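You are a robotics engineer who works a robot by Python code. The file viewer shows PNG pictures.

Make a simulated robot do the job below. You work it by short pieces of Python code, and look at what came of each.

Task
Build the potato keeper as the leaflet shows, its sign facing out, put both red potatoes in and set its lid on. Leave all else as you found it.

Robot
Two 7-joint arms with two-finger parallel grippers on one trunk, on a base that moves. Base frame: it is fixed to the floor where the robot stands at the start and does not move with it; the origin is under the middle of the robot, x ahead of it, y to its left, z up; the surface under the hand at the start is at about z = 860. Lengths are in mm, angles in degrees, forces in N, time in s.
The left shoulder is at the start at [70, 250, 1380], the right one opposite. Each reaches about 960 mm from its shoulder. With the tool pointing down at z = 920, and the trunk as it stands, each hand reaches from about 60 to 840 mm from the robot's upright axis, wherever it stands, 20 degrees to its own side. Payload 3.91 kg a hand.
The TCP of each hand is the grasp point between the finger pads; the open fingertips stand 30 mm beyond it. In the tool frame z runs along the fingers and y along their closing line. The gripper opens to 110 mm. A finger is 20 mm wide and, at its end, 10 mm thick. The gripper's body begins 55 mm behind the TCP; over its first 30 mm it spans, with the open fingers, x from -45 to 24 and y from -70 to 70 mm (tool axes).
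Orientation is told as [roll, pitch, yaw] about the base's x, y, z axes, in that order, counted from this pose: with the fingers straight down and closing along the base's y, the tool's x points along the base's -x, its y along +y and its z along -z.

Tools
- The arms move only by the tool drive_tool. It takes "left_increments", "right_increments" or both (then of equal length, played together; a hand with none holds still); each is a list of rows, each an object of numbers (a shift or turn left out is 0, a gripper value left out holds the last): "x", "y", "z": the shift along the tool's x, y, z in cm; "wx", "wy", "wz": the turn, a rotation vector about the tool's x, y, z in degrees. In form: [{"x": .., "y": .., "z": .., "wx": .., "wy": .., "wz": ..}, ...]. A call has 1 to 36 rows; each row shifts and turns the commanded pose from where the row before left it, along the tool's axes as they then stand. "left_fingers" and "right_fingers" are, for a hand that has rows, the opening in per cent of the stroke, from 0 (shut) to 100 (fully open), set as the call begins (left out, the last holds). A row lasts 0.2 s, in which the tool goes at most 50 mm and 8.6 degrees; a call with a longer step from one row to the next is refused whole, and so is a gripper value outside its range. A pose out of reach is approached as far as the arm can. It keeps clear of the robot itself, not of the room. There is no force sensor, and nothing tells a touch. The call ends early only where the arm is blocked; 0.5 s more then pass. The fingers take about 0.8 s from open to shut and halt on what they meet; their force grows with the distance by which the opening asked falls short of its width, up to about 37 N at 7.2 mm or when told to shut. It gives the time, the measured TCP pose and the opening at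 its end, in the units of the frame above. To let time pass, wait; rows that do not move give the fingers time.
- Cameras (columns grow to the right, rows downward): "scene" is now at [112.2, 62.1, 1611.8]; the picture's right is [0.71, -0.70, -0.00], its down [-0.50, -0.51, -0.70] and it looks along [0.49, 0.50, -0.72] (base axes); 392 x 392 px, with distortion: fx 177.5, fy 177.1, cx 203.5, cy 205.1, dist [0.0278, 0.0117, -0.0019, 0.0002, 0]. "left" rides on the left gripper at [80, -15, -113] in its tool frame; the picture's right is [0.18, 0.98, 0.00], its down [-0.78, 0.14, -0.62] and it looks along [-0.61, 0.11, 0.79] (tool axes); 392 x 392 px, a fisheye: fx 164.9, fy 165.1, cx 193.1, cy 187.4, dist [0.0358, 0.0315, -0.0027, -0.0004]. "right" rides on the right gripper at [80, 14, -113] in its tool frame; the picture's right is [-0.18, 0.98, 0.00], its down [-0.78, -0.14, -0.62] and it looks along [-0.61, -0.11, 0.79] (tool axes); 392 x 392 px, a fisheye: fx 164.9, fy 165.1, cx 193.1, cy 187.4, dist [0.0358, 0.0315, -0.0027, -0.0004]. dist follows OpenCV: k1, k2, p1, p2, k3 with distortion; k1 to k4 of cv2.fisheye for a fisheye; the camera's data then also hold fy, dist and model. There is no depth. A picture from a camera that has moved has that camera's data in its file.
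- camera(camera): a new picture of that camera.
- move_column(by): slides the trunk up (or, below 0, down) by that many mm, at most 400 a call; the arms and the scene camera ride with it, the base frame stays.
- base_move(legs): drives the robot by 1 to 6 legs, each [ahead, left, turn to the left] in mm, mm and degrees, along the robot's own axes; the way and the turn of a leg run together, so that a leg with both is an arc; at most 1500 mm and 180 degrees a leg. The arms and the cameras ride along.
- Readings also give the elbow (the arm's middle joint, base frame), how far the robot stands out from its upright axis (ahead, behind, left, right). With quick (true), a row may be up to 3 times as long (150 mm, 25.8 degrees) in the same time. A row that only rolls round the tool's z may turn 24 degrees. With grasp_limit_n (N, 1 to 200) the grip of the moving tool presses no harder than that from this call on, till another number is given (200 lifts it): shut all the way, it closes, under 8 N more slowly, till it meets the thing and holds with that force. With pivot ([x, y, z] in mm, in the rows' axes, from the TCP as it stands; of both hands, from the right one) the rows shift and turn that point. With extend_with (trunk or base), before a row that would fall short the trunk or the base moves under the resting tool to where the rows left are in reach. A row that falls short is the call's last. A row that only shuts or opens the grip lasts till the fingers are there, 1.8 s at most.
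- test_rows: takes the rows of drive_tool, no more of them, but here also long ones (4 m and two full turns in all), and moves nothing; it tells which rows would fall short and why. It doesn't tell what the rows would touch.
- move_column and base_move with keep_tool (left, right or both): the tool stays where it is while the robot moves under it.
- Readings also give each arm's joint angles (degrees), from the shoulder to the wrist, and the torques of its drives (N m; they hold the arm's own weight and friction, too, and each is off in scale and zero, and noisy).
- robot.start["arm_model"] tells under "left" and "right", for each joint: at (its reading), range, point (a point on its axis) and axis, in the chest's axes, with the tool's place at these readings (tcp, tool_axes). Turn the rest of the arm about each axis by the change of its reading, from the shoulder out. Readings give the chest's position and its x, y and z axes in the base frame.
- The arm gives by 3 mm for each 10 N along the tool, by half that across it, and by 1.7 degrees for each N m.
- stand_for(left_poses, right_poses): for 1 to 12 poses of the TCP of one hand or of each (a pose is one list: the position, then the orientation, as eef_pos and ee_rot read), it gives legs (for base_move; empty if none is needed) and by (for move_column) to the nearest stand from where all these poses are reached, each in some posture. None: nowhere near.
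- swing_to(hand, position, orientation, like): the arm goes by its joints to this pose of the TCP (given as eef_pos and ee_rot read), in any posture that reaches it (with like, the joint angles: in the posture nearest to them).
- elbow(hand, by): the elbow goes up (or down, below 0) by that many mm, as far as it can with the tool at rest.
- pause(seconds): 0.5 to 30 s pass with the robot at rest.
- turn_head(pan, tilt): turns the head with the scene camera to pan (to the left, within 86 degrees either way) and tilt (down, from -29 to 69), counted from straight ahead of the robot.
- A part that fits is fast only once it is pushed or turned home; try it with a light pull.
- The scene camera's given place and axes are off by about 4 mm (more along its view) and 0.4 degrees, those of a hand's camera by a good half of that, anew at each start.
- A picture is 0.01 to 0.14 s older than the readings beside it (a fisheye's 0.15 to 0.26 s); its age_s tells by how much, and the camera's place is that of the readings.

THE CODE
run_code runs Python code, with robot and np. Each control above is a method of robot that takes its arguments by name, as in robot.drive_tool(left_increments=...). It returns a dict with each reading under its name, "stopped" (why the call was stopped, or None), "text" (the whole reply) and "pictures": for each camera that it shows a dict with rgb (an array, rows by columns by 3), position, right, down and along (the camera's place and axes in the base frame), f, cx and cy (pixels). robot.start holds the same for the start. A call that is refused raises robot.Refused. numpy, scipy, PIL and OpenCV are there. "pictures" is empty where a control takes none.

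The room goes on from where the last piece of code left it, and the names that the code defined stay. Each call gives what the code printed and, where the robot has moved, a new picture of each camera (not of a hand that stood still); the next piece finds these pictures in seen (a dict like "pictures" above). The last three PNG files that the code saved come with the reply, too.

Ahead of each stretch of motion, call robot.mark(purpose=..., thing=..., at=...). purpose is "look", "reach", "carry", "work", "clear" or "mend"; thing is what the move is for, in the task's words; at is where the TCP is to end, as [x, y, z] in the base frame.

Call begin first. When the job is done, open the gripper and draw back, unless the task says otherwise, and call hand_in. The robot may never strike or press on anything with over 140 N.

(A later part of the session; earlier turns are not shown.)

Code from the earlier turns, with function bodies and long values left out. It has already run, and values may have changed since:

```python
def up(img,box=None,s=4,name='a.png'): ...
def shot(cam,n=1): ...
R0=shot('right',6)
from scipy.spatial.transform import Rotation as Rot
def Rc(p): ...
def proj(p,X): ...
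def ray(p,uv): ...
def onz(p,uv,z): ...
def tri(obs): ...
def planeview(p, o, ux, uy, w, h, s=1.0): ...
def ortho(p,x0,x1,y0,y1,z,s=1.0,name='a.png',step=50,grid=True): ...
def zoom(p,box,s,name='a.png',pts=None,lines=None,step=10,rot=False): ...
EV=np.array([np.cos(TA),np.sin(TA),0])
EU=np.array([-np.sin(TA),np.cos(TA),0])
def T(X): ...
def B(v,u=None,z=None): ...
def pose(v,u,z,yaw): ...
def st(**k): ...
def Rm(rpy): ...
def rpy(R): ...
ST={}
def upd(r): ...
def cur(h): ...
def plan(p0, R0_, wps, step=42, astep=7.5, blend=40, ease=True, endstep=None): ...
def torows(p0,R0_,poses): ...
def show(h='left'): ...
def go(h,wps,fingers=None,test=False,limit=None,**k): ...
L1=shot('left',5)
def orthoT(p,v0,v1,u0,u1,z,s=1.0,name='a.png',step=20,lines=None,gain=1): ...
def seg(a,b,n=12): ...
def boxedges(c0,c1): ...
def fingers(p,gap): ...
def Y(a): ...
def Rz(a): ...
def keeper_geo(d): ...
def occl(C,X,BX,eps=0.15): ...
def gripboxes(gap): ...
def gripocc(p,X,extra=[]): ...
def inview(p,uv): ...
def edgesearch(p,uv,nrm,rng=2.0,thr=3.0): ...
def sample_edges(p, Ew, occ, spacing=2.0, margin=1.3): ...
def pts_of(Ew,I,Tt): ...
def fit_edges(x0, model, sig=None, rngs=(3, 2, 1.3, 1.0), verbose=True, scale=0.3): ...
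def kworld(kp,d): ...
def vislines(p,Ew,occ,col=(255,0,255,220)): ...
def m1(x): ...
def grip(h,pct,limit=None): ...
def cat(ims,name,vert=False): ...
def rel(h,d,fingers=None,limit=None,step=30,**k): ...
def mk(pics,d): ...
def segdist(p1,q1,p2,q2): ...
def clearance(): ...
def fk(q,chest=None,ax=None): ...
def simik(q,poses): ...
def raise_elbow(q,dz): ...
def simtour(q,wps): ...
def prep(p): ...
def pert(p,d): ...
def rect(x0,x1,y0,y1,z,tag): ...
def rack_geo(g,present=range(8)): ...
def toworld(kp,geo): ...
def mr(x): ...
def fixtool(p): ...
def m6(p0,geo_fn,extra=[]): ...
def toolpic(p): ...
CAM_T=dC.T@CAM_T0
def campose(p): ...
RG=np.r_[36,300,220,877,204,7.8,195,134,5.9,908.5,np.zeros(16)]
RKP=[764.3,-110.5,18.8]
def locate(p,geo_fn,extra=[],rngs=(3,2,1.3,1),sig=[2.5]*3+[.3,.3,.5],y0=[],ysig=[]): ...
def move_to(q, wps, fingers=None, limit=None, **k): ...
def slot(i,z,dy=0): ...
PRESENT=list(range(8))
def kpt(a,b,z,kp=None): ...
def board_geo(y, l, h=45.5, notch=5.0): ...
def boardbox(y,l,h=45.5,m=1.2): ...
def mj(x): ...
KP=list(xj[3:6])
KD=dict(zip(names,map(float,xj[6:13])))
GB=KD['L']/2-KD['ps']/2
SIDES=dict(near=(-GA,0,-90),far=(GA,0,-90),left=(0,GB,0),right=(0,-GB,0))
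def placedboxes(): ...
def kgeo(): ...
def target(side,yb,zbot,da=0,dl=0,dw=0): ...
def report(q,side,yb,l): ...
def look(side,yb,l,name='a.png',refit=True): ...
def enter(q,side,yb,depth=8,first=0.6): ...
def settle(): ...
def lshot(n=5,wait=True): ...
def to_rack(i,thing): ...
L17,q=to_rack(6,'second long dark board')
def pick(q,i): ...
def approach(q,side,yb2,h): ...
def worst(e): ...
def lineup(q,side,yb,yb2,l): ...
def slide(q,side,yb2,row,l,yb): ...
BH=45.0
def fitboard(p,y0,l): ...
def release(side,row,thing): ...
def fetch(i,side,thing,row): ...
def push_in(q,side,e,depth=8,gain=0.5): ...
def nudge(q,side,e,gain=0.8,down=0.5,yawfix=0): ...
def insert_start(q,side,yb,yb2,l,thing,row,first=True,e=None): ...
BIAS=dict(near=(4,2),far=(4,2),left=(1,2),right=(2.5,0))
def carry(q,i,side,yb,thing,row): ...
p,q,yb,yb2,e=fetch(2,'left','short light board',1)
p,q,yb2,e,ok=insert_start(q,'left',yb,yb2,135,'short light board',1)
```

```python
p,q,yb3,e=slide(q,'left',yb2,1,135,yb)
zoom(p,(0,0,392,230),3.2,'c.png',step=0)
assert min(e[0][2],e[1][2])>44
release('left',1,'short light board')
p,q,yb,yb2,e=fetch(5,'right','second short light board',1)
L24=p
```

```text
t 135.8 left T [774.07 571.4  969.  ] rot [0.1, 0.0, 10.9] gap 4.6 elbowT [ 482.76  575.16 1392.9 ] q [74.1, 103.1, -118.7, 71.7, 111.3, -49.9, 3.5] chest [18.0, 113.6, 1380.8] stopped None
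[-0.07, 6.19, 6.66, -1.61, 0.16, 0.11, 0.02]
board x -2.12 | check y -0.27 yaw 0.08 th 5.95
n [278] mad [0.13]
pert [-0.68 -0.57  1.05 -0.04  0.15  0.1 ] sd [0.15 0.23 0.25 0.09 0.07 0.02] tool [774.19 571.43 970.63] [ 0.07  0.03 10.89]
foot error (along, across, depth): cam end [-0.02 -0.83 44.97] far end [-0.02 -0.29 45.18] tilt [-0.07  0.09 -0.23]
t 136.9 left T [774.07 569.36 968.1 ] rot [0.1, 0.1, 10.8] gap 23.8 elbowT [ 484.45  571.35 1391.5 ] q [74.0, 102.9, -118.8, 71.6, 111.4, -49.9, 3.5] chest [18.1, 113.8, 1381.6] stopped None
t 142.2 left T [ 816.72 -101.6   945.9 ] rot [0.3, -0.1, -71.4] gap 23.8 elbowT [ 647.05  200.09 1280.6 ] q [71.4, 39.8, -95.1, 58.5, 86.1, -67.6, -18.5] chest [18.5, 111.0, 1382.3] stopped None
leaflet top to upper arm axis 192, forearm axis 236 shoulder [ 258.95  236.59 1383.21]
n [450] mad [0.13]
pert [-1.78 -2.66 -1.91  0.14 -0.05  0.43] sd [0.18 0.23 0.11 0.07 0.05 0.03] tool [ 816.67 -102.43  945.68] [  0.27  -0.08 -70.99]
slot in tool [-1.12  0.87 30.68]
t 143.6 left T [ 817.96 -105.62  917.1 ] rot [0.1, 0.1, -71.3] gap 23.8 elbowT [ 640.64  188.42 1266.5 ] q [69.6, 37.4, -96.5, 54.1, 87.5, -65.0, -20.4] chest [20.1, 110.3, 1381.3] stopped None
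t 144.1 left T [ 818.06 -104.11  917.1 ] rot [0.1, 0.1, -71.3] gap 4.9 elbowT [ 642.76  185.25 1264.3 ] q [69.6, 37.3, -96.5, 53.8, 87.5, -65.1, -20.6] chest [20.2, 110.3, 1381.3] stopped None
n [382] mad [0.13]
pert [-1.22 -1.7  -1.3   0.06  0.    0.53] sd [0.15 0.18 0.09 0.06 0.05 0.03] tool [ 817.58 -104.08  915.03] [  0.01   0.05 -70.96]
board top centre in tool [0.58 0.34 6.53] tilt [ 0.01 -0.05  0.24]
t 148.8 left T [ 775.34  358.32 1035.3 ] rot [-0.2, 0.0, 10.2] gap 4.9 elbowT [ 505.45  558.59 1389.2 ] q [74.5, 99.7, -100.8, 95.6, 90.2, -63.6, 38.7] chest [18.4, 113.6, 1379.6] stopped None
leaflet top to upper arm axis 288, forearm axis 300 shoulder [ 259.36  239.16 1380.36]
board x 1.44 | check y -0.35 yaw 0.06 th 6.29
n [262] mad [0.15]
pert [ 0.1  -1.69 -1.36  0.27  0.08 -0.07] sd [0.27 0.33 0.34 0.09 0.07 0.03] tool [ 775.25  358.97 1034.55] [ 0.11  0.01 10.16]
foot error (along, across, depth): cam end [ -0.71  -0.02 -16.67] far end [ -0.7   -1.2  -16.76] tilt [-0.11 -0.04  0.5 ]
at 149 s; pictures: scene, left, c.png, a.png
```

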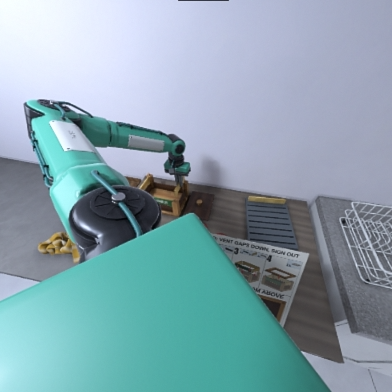

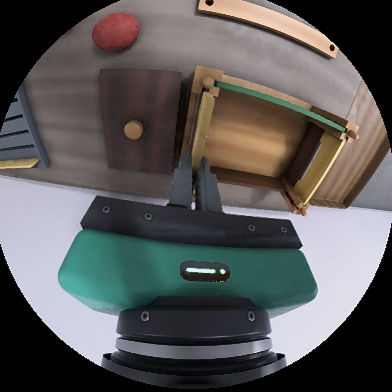

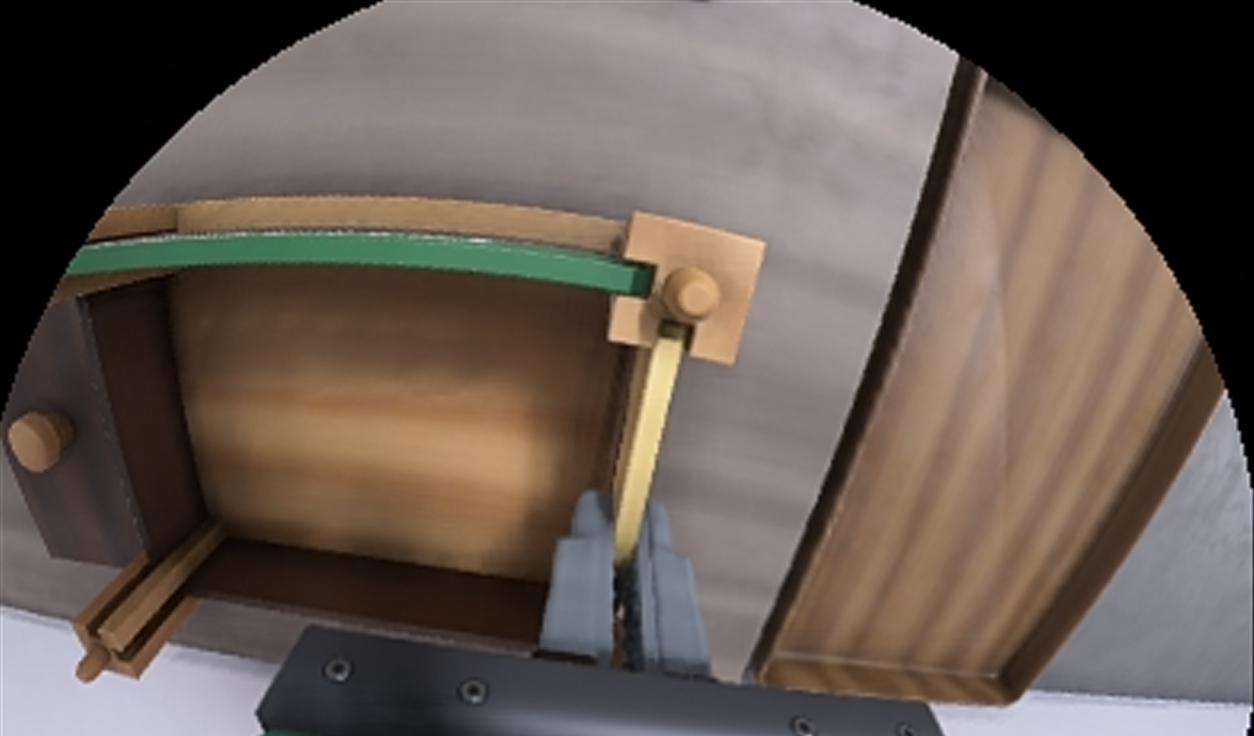

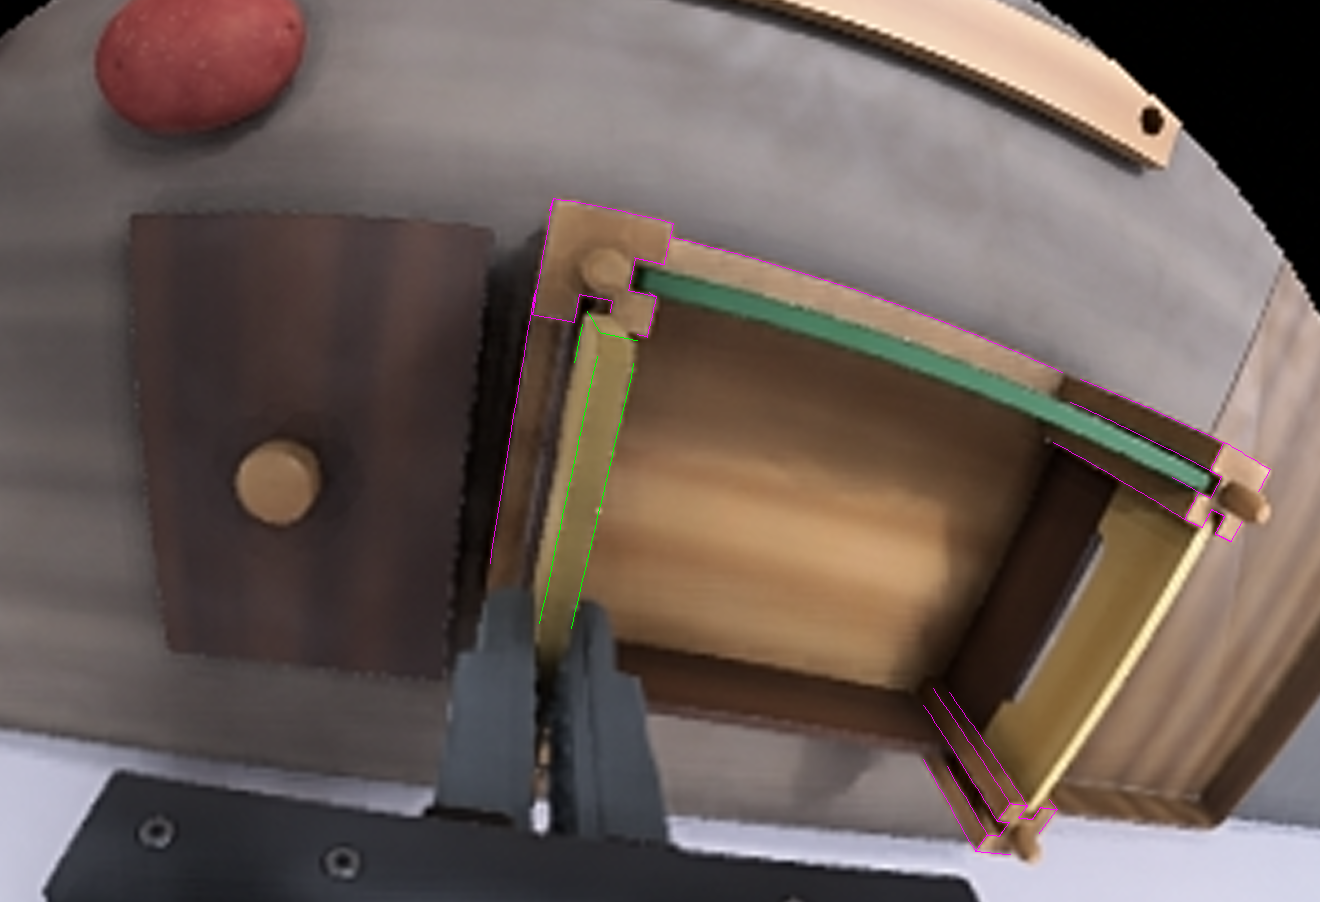

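```python
p,q,yb2,e,ok=insert_start(q,'right',yb,yb2,135,'second short light board',1)
```

```text
board x 1.44 | check y -0.40 yaw 0.08 th 6.31
n [268] mad [0.15]
pert [ 0.23 -1.92 -1.01  0.32  0.07  0.04] sd [0.24 0.27 0.32 0.08 0.07 0.03] tool [ 775.54  360.24 1022.76] [ 0.16  0.13 10.66]
foot error (along, across, depth): cam end [-0.87  0.71 -5.01] far end [-0.87  0.7  -4.83] tilt [-0.16  0.08  0.01]
board x 1.52 | check y -0.36 yaw 0.00 th 6.30
n [262] mad [0.15]
pert [-0.16 -2.5   0.41  0.4   0.13 -0.03] sd [0.24 0.31 0.33 0.09 0.07 0.03] tool [ 775.1   359.52 1020.51] [ 0.17  0.18 10.65]
foot error (along, across, depth): cam end [-0.36 -0.01 -2.81] far end [-0.36 -0.03 -2.52] tilt [-0.17  0.12  0.01]
t 153.2 left T [ 774.18  358.65 1011.7 ] rot [-0.3, 0.2, 10.7] gap 4.9 elbowT [ 510.61  547.66 1387.4 ] q [72.7, 98.0, -102.7, 94.0, 90.6, -60.0, 39.1] chest [18.2, 113.7, 1379.5] stopped None
board x 1.47 | check y -0.44 yaw 0.05 th 6.34
n [265] mad [0.14]
pert [ 0.24 -0.7  -0.8   0.23  0.13  0.04] sd [0.22 0.26 0.31 0.08 0.07 0.03] tool [ 774.84  359.25 1010.59] [ 0.11  0.24 10.66]
foot error (along, across, depth): cam end [-0.08 -0.34  7.03] far end [-0.08 -0.35  7.46] tilt [-0.11  0.18  0.  ]
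at 154 s; pictures: scene, left, a.png, b.png
```

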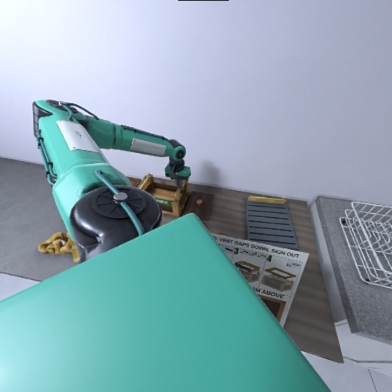

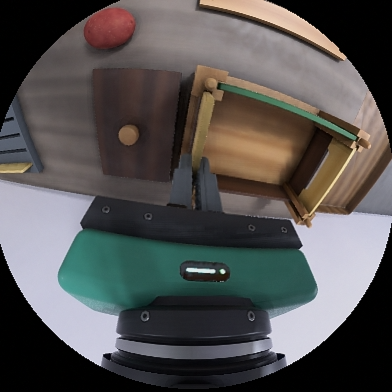

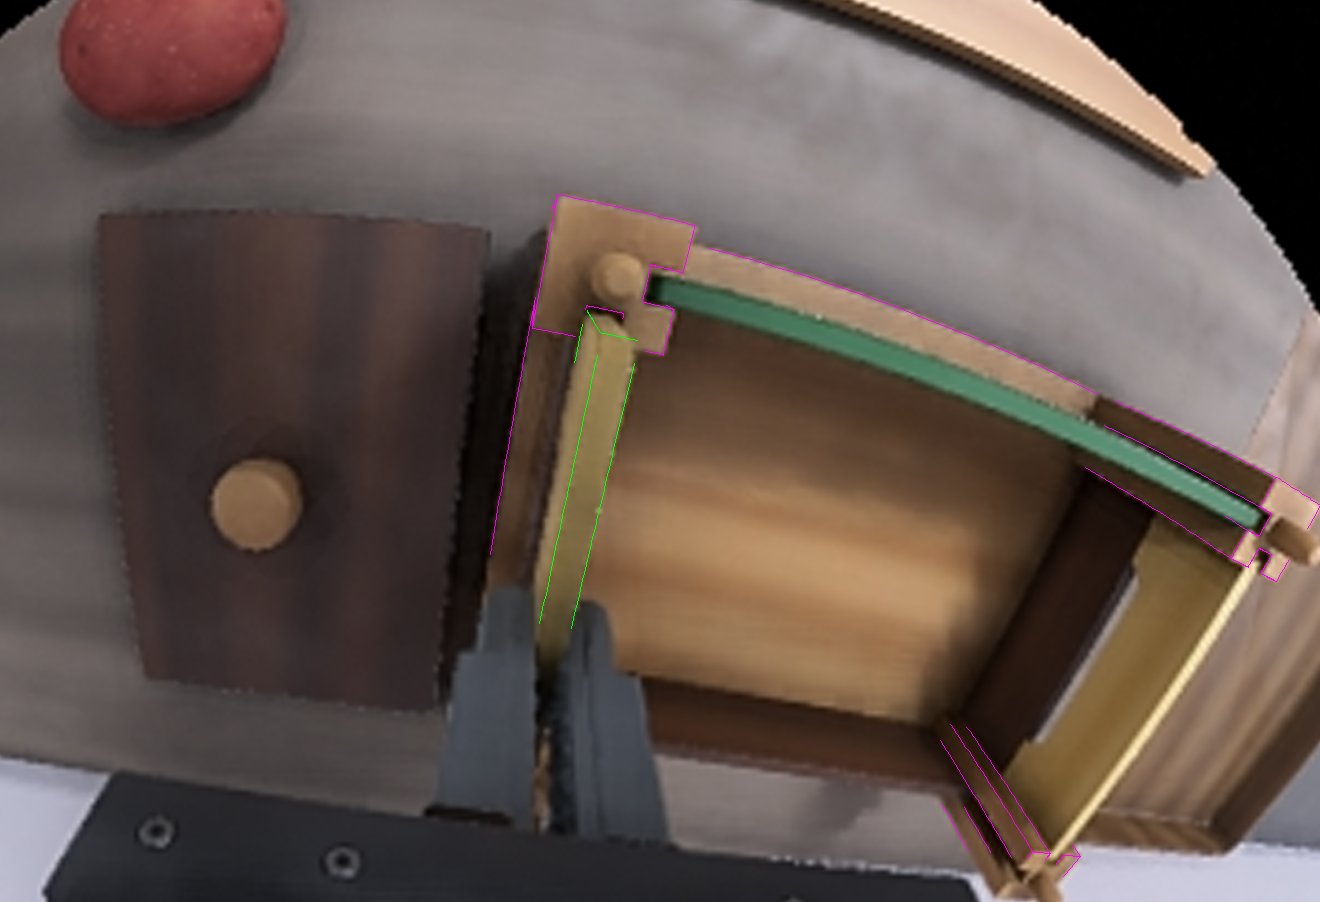

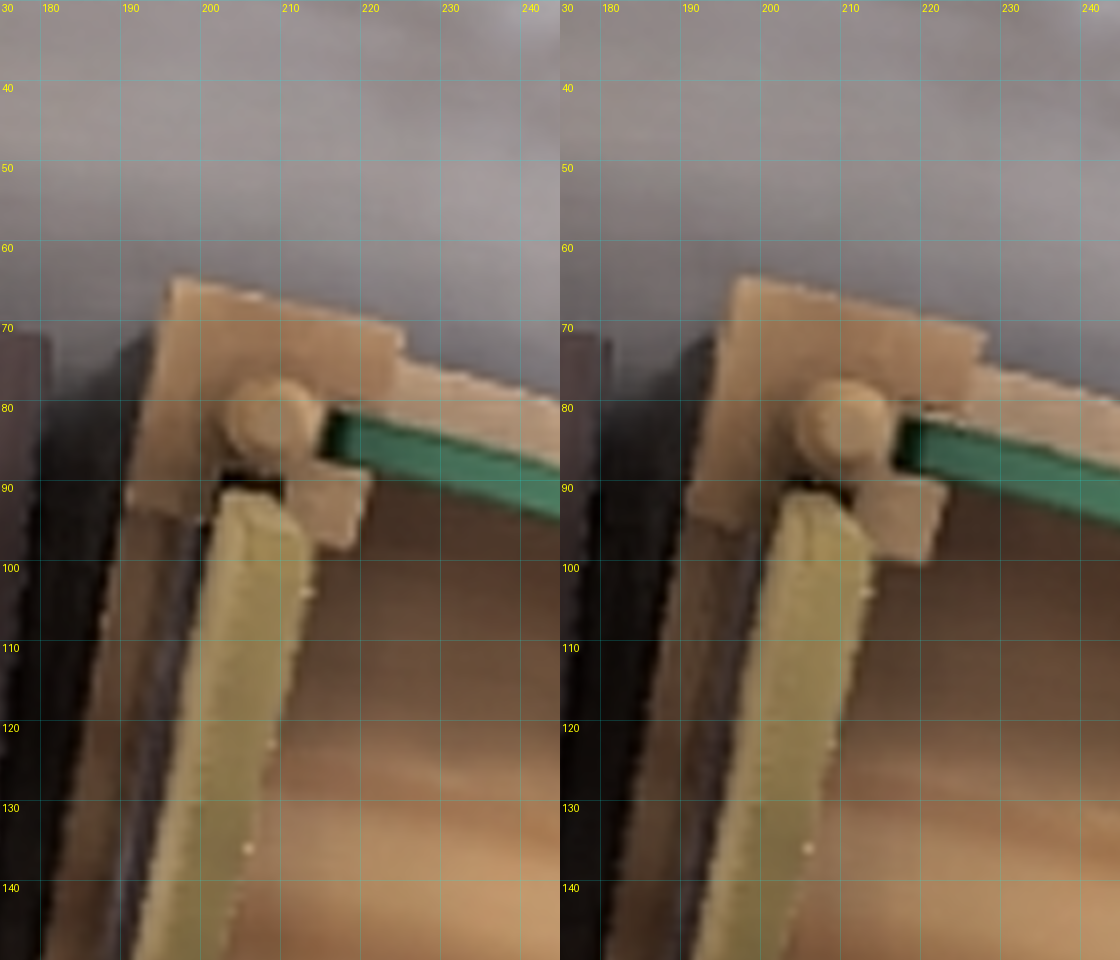

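```python
p,q,yb3,e=slide(q,'right',yb2,1,135,yb)
assert min(e[0][2],e[1][2])>44
tp=toolpic(p)
for uv in((59,275),(316,288),(80,229),(302,246),(80,222),(291,219)):
    d=ray(tp,uv)[0]; t=(24-CAM_T[0])/d[0]; print(uv,CAM_T+t*d)
q17=campose(L17); print('table far edge',T(onz(q17,[(331.5,41.5),(300,105),(265,170),(240,210)],860)))
print('shadow tip',T(tri([(campose(L1),(288,193)),(R0,(336.5,221.5))])[0]),T(tri([(campose(L1),(361,152)),(R0,(385,198.5))])[0]))
S7=shot('scene',4)
q=campose(p)
def tl(E): return [proj(S7,e@q['Rt'].T+q['tcp']) for e in E]
zoom(S7,(150,115,215,200),13,'b.png',step=0,lines=tl(boxedges([-24,-58,-110],[24,58,-55])))
zoom(S7,(230,170,340,260),9,'c.png',step=10)
simtour(ST['left_joint angles'],[('up',kpt(0,-GB,1035),Y(10)),('8up',slot(7,1030),Y(-71.2)),('8',slot(7,914),Y(-71.2))])
print(T(slot(7,914)))
```

```text
t 154.7 left T [774.87 358.52 970.2 ] rot [-0.2, 0.0, 10.7] gap 4.9 elbowT [ 532.01  537.37 1379.2 ] q [69.6, 94.6, -105.6, 91.0, 91.4, -53.8, 39.1] chest [17.9, 112.3, 1380.3] stopped None
[6.93, 8.79, 9.41, -0.59, -0.38, 0.27, 0.01]
board x 1.11 | check y 0.06 yaw -0.17 th 5.83
n [261] mad [0.17]
pert [ 0.52 -1.04  0.27  0.3   0.07  0.03] sd [0.14 0.12 0.22 0.05 0.06 0.02] tool [774.75 359.14 971.17] [ 0.15  0.17 10.6 ]
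foot error (along, across, depth): cam end [-0.22 -0.34 46.53] far end [-0.22 -0.49 46.81] tilt [-0.15  0.12  0.06]
(59, 275) [ 24.   -51.91 -98.64]
(316, 288) [ 24.    51.2  -97.99]
(80, 229) [ 24.   -52.62 -77.71]
(302, 246) [ 24.    53.72 -74.9 ]
(80, 222) [ 24.   -54.39 -74.23]
(291, 219) [ 24.    55.41 -55.58]
table far edge [[ 964.47   95.45  860.  ]
 [ 963.89    4.08  860.  ]
 [ 967.18  -99.6   860.  ]
 [ 969.68 -186.51  860.  ]]
shadow tip [966.06 327.85 899.75] [964.5  549.17 895.55]
  up       [  73.   99. -100.   95.   91.  -63.   38.] [ 505.  554. 1391.] clear 281 margin 42 err 0.0
  8up      [ 78.  37. -94.  43.  92. -75. -32.] [ 647.  171. 1312.] clear 211 margin 40 err 0.0
  8        [ 68.  25. -93.  21.  94. -68. -43.] [ 611.  107. 1244.] clear 159 margin 19 err 0.0
[889.22 -94.05 914.  ]
at 155 s; pictures: scene, left, a.png, b.png, c.png
```

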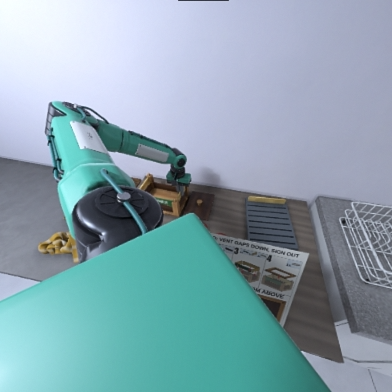

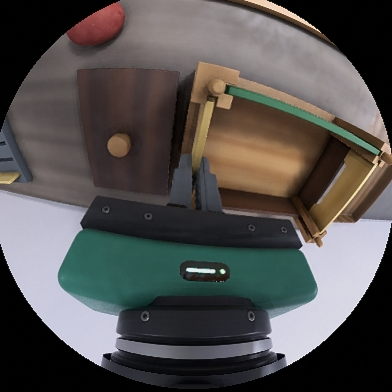

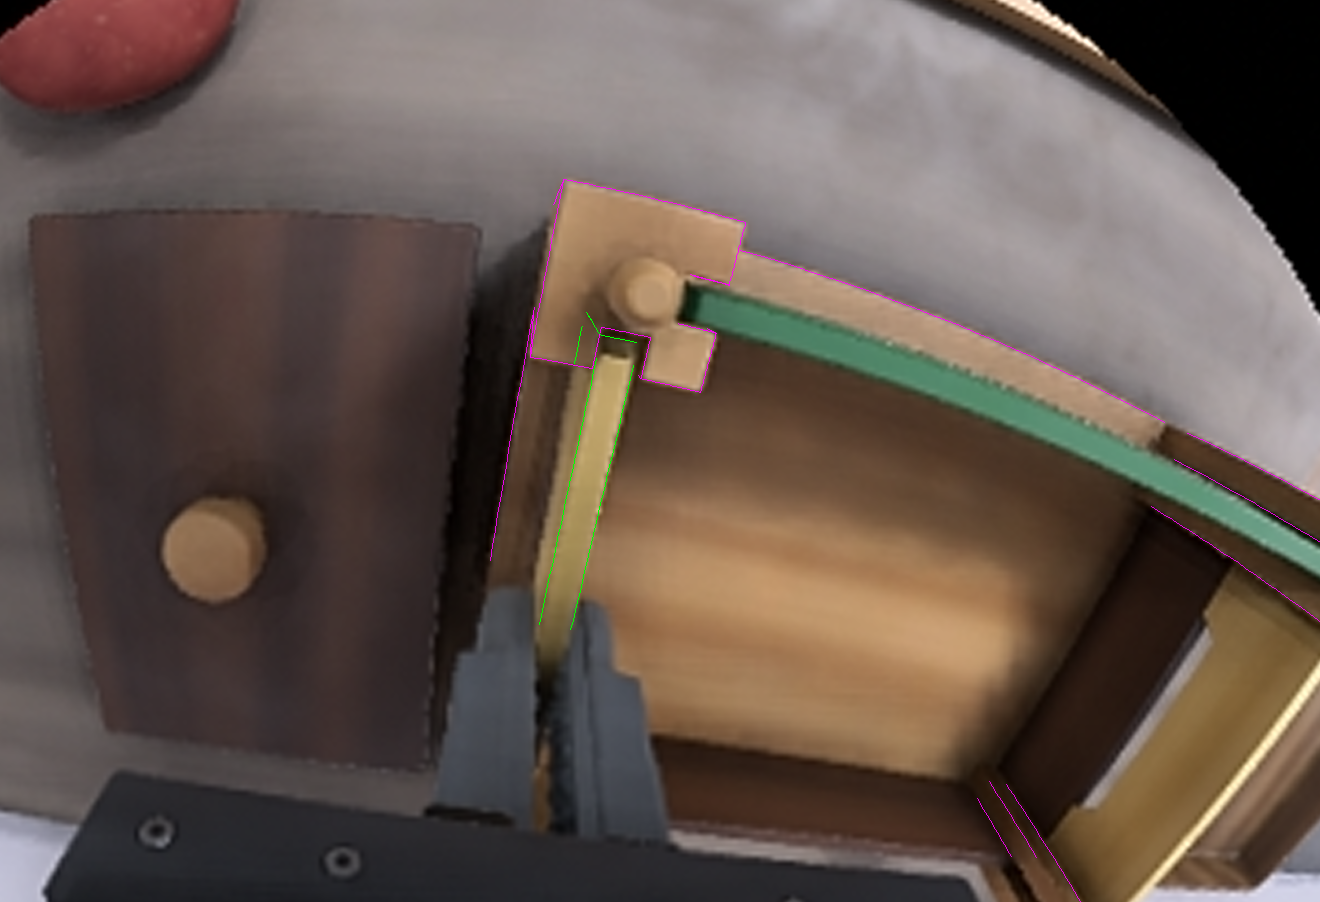

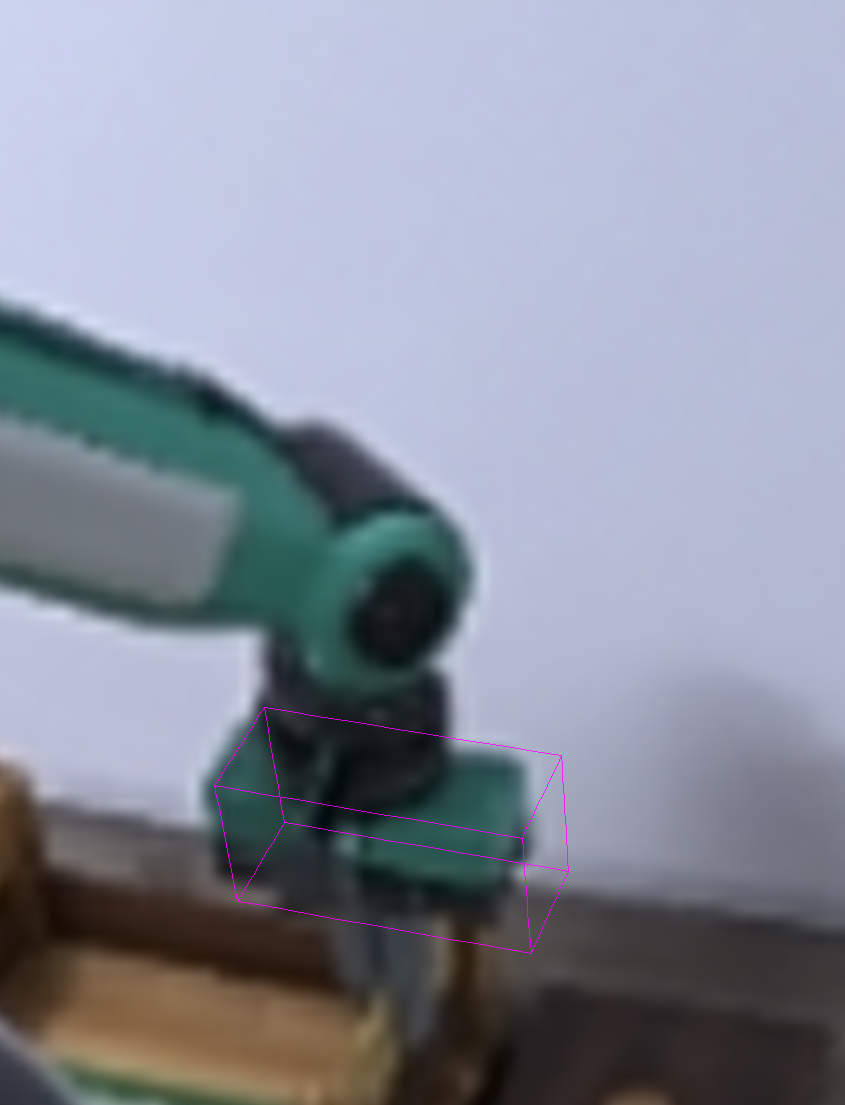

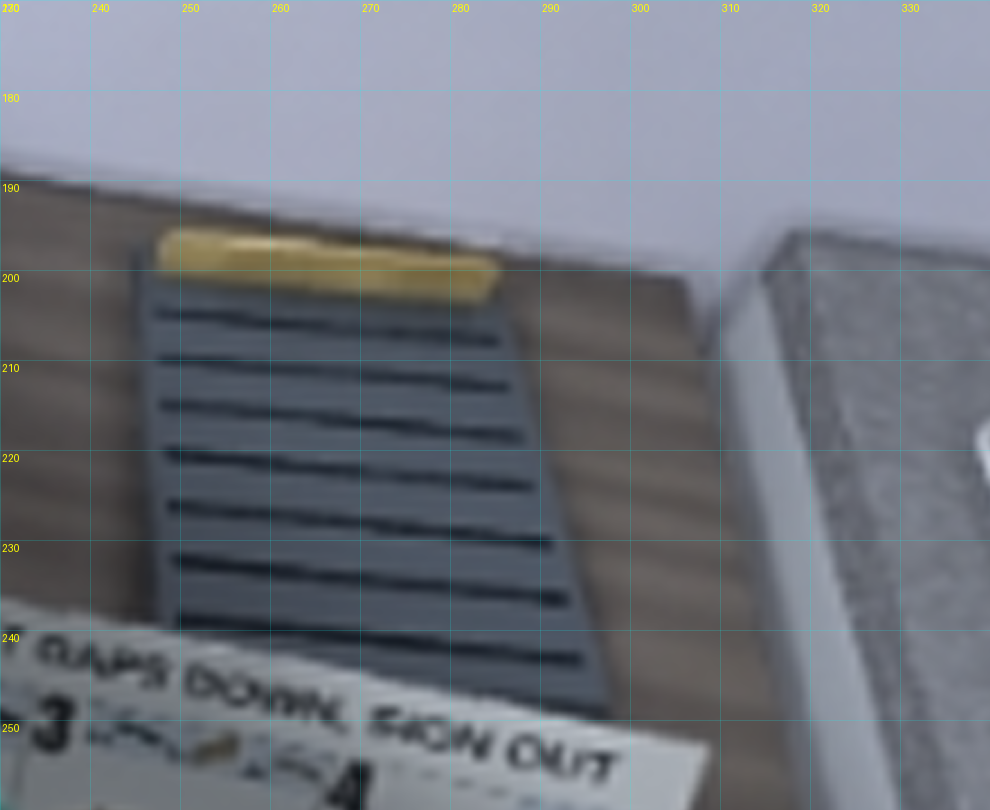

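```python
release('right',1,'second short light board')
def to_rack(i,thing):
    p,R=cur('left'); h=slot(i,947); RY=Y(RKP[2]-90)
    robot.mark(purpose="reach", thing=thing, at=list(slot(i,915)))
    up_=np.r_[p[:2],1035]
    r=go('left',[(up_,None),(np.r_[h[:2],1020]+70*EU-30*EV,RY),(h+[0,0,30]-2*EV,RY),(h-2*EV,RY)],blend=[25,50,15]); clearance()
    p=lshot(); M,_=locate(p,lambda y:toworld(RKP,rack_geo(RG,PRESENT)),rngs=(4,2.5,1.5,1,1))
    print('slot in tool',M[0]['Rt'].T@(slot(i,915)-M[0]['tcp']))
    zoom(p,(20,10,380,240),3.7,'c.png',lines=vislines(*M),step=0)
    return p,M[0]
p,q=to_rack(7,'long light board')
S8=shot('scene',4); zoom(S8,(230,130,320,220),11,'b.png',step=0)
```

```text
t 155.9 left T [776.48 359.42 970.5 ] rot [-0.6, 0.0, 10.6] gap 24.0 elbowT [ 528.83  535.76 1376.4 ] q [69.5, 94.7, -105.7, 90.7, 92.0, -53.4, 38.5] chest [19.2, 112.5, 1380.1] stopped None
t 160.2 left T [886.17 -92.43 946.7 ] rot [0.3, 0.2, -71.1] gap 24.0 elbowT [ 637.02  153.45 1272.  ] q [72.0, 32.9, -95.1, 36.9, 92.3, -68.8, -33.9] chest [19.8, 110.7, 1379.6] stopped None
leaflet top to upper arm axis 184, forearm axis 222 shoulder [ 260.16  236.04 1380.5 ]
n [393] mad [0.1]
pert [-1.22 -1.32 -1.53  0.18  0.17  0.32] sd [0.22 0.23 0.19 0.06 0.07 0.04] tool [885.17 -92.92 944.2 ] [  0.21   0.44 -70.76]
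slot in tool [-1.91  3.75 29.2 ]
at 161 s; pictures: scene, left, c.png, b.png
```

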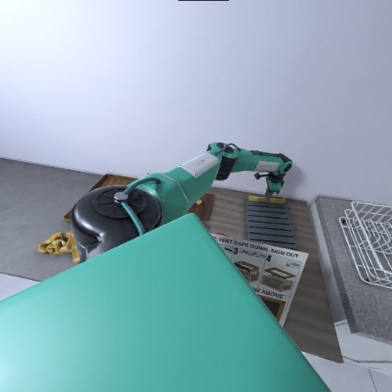

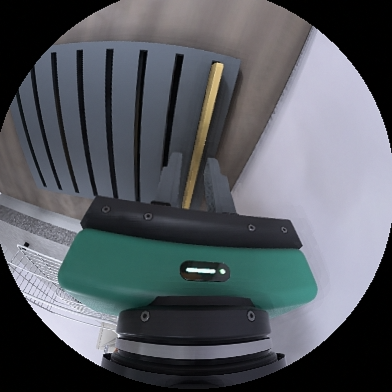

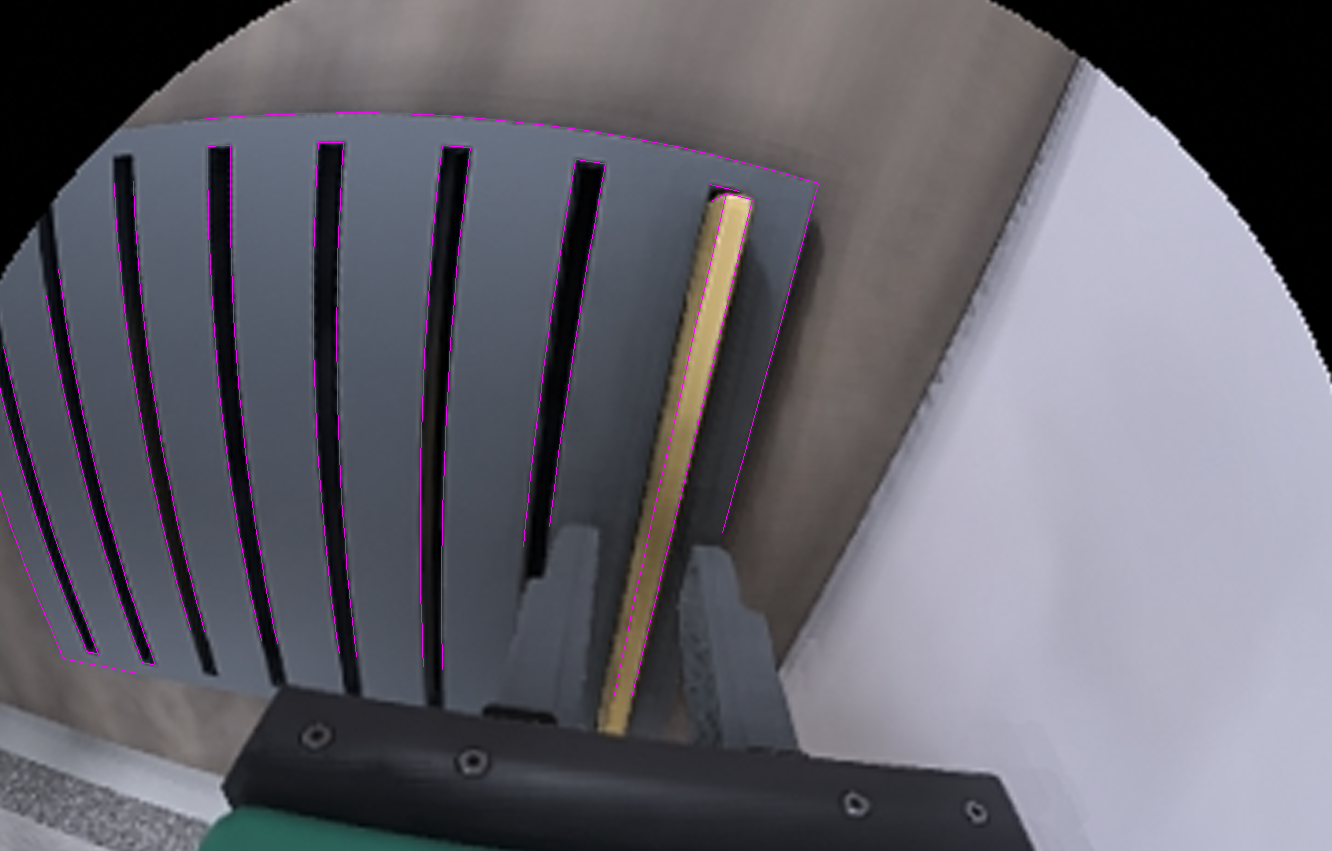

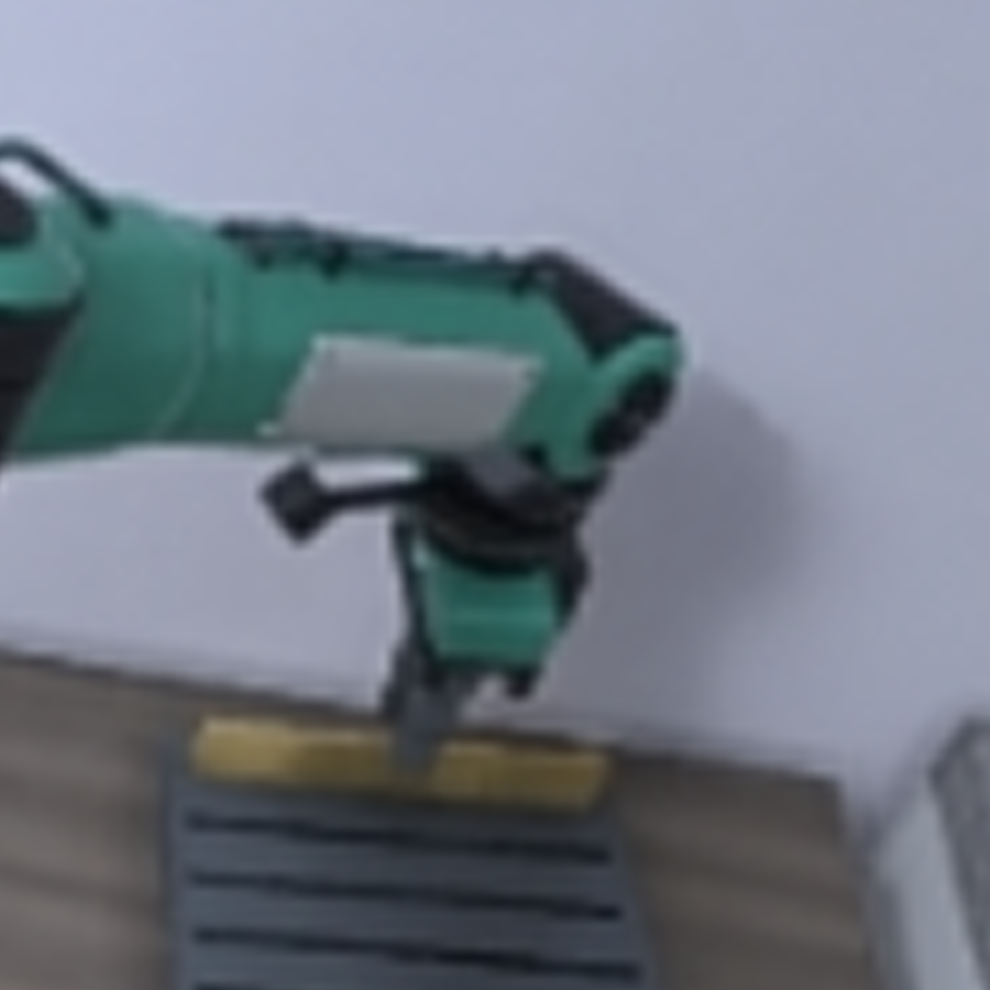

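```python
p,q,yb=pick(q,7)
assert abs(ST['left_finger_gap']-4.7)<1
carry(q,7,'far',yb,'long light board',1)
p,q,yb2,e=look('far',yb,195); L25=p
```

```text
t 161.7 left T [891.46 -94.   916.6 ] rot [-0.2, -0.1, -71.6] gap 24.0 elbowT [ 622.14  125.94 1251.9 ] q [69.0, 28.1, -93.0, 26.7, 93.5, -67.5, -40.5] chest [19.6, 110.5, 1379.7] stopped None
t 162.2 left T [891.56 -94.02 916.2 ] rot [-0.2, 0.0, -71.6] gap 4.7 elbowT [ 622.55  124.43 1249.3 ] q [69.0, 28.0, -93.0, 26.4, 93.6, -67.5, -40.7] chest [19.7, 110.5, 1379.7] stopped None
n [337] mad [0.1]
pert [-1.15 -2.02 -1.23  0.15  0.14  0.45] sd [0.19 0.19 0.16 0.06 0.07 0.05] tool [890.38 -93.26 914.57] [ -0.29   0.16 -71.27]
board top centre in tool [-0.66 -1.22  6.08] tilt [-0.29 -0.16 -0.07]
t 166.9 left T [ 850.57  464.33 1033.9 ] rot [0.1, -0.1, -79.4] gap 4.7 elbowT [ 519.73  543.29 1385.1 ] q [71.7, 96.4, -100.0, 72.1, 101.5, -63.7, -73.8] chest [18.9, 113.1, 1379.8] stopped None
leaflet top to upper arm axis 282, forearm axis 348 shoulder [ 259.75  238.57 1380.5 ]
board x -0.24 | check y -0.41 yaw 0.02 th 5.97
n [189] mad [0.16]
pert [ 1.6  -0.63  2.09  0.31  0.4   0.06] sd [0.67 0.52 0.41 0.15 0.19 0.05] tool [ 851.09  464.24 1033.72] [ -0.15   0.24 -79.49]
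foot error (along, across, depth): cam end [ -0.77  -0.16 -16.46] far end [ -0.77  -0.66 -16.2 ] tilt [0.15 0.08 0.15]
at 167 s; pictures: scene, left, a.png
```

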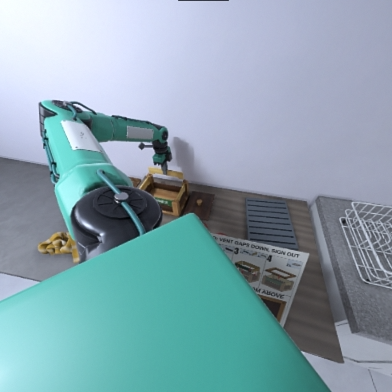

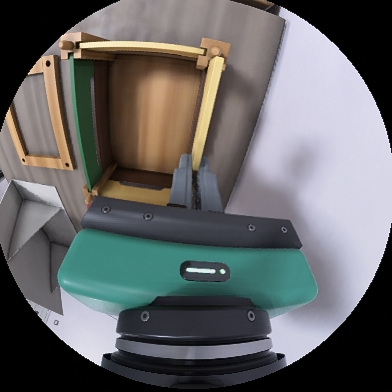

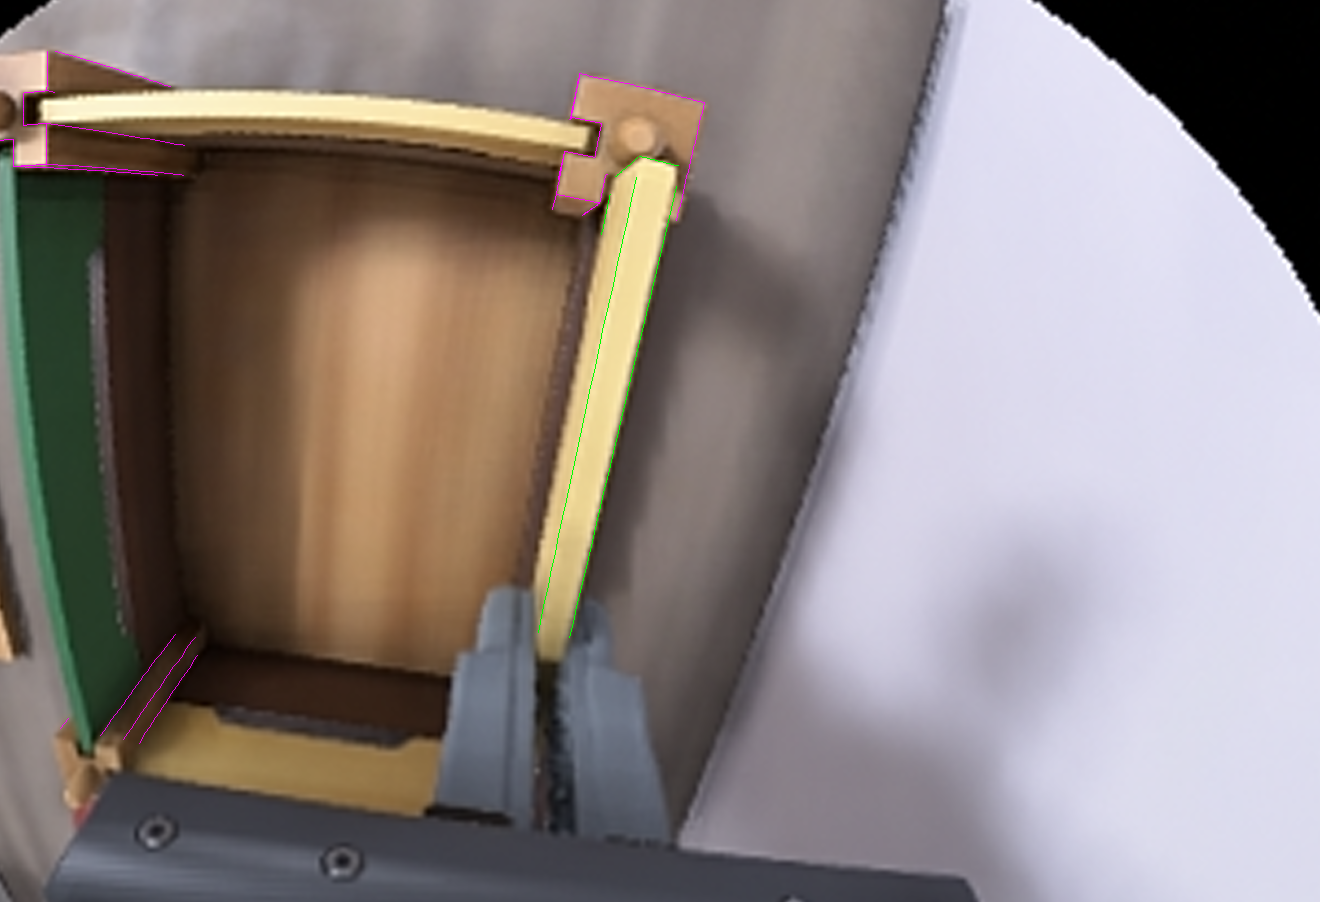

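```python
nudge(q,'far',e,gain=0.8,down=12)
p,q,yb2,e=look('far',yb,195)
p,q,yb2,e,ok=insert_start(q,'far',yb,yb2,195,'long light board',1,first=False,e=e) if worst(e)[0]>=0.7 or worst(e)[1]>=1.1 else (p,q,yb2,e,None)
if ok is None:
    robot.mark(purpose="work", thing='long light board', at=list(target('far',yb2,KD['zp']+BH)[0]))
    push_in(q,'far',e); p0=p
    p,q,yb3,e=look('far',yb,195)
    cat([zoom(a,(175,30,245,150),8,None,step=10) for a in(p0,p)],'b.png')
S9=shot('scene',4); zoom(S9,(135,135,215,220),11,'c.png',step=0)
```

```text
board x -0.21 | check y -0.39 yaw 0.00 th 5.97
n [184] mad [0.15]
pert [ 1.54 -0.49  0.79  0.33  0.22 -0.01] sd [0.6  0.5  0.38 0.16 0.19 0.05] tool [ 851.32  463.79 1021.26] [ -0.05   0.37 -79.53]
foot error (along, across, depth): cam end [-1.08  0.23 -4.22] far end [-1.08 -0.41 -3.51] tilt [0.05 0.21 0.19]
t 169.7 left T [ 850.32  463.57 1011.5 ] rot [0.2, -0.7, -79.2] gap 4.7 elbowT [ 532.6   536.23 1380.9 ] q [69.9, 94.7, -102.2, 70.1, 104.6, -60.1, -75.4] chest [17.6, 113.8, 1379.7] stopped None
board x -0.19 | check y -0.41 yaw -0.05 th 5.90
n [178] mad [0.23]
pert [ 2.66 -0.01  0.35  0.19  0.15 -0.08] sd [0.59 0.52 0.37 0.17 0.19 0.05] tool [ 850.9   464.71 1011.67] [  0.05  -0.43 -79.45]
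foot error (along, across, depth): cam end [-0.88 -0.24  6.71] far end [-0.87 -0.61  4.71] tilt [-0.05 -0.59  0.11]
at 170 s; pictures: scene, left, a.png, b.png, c.png
```

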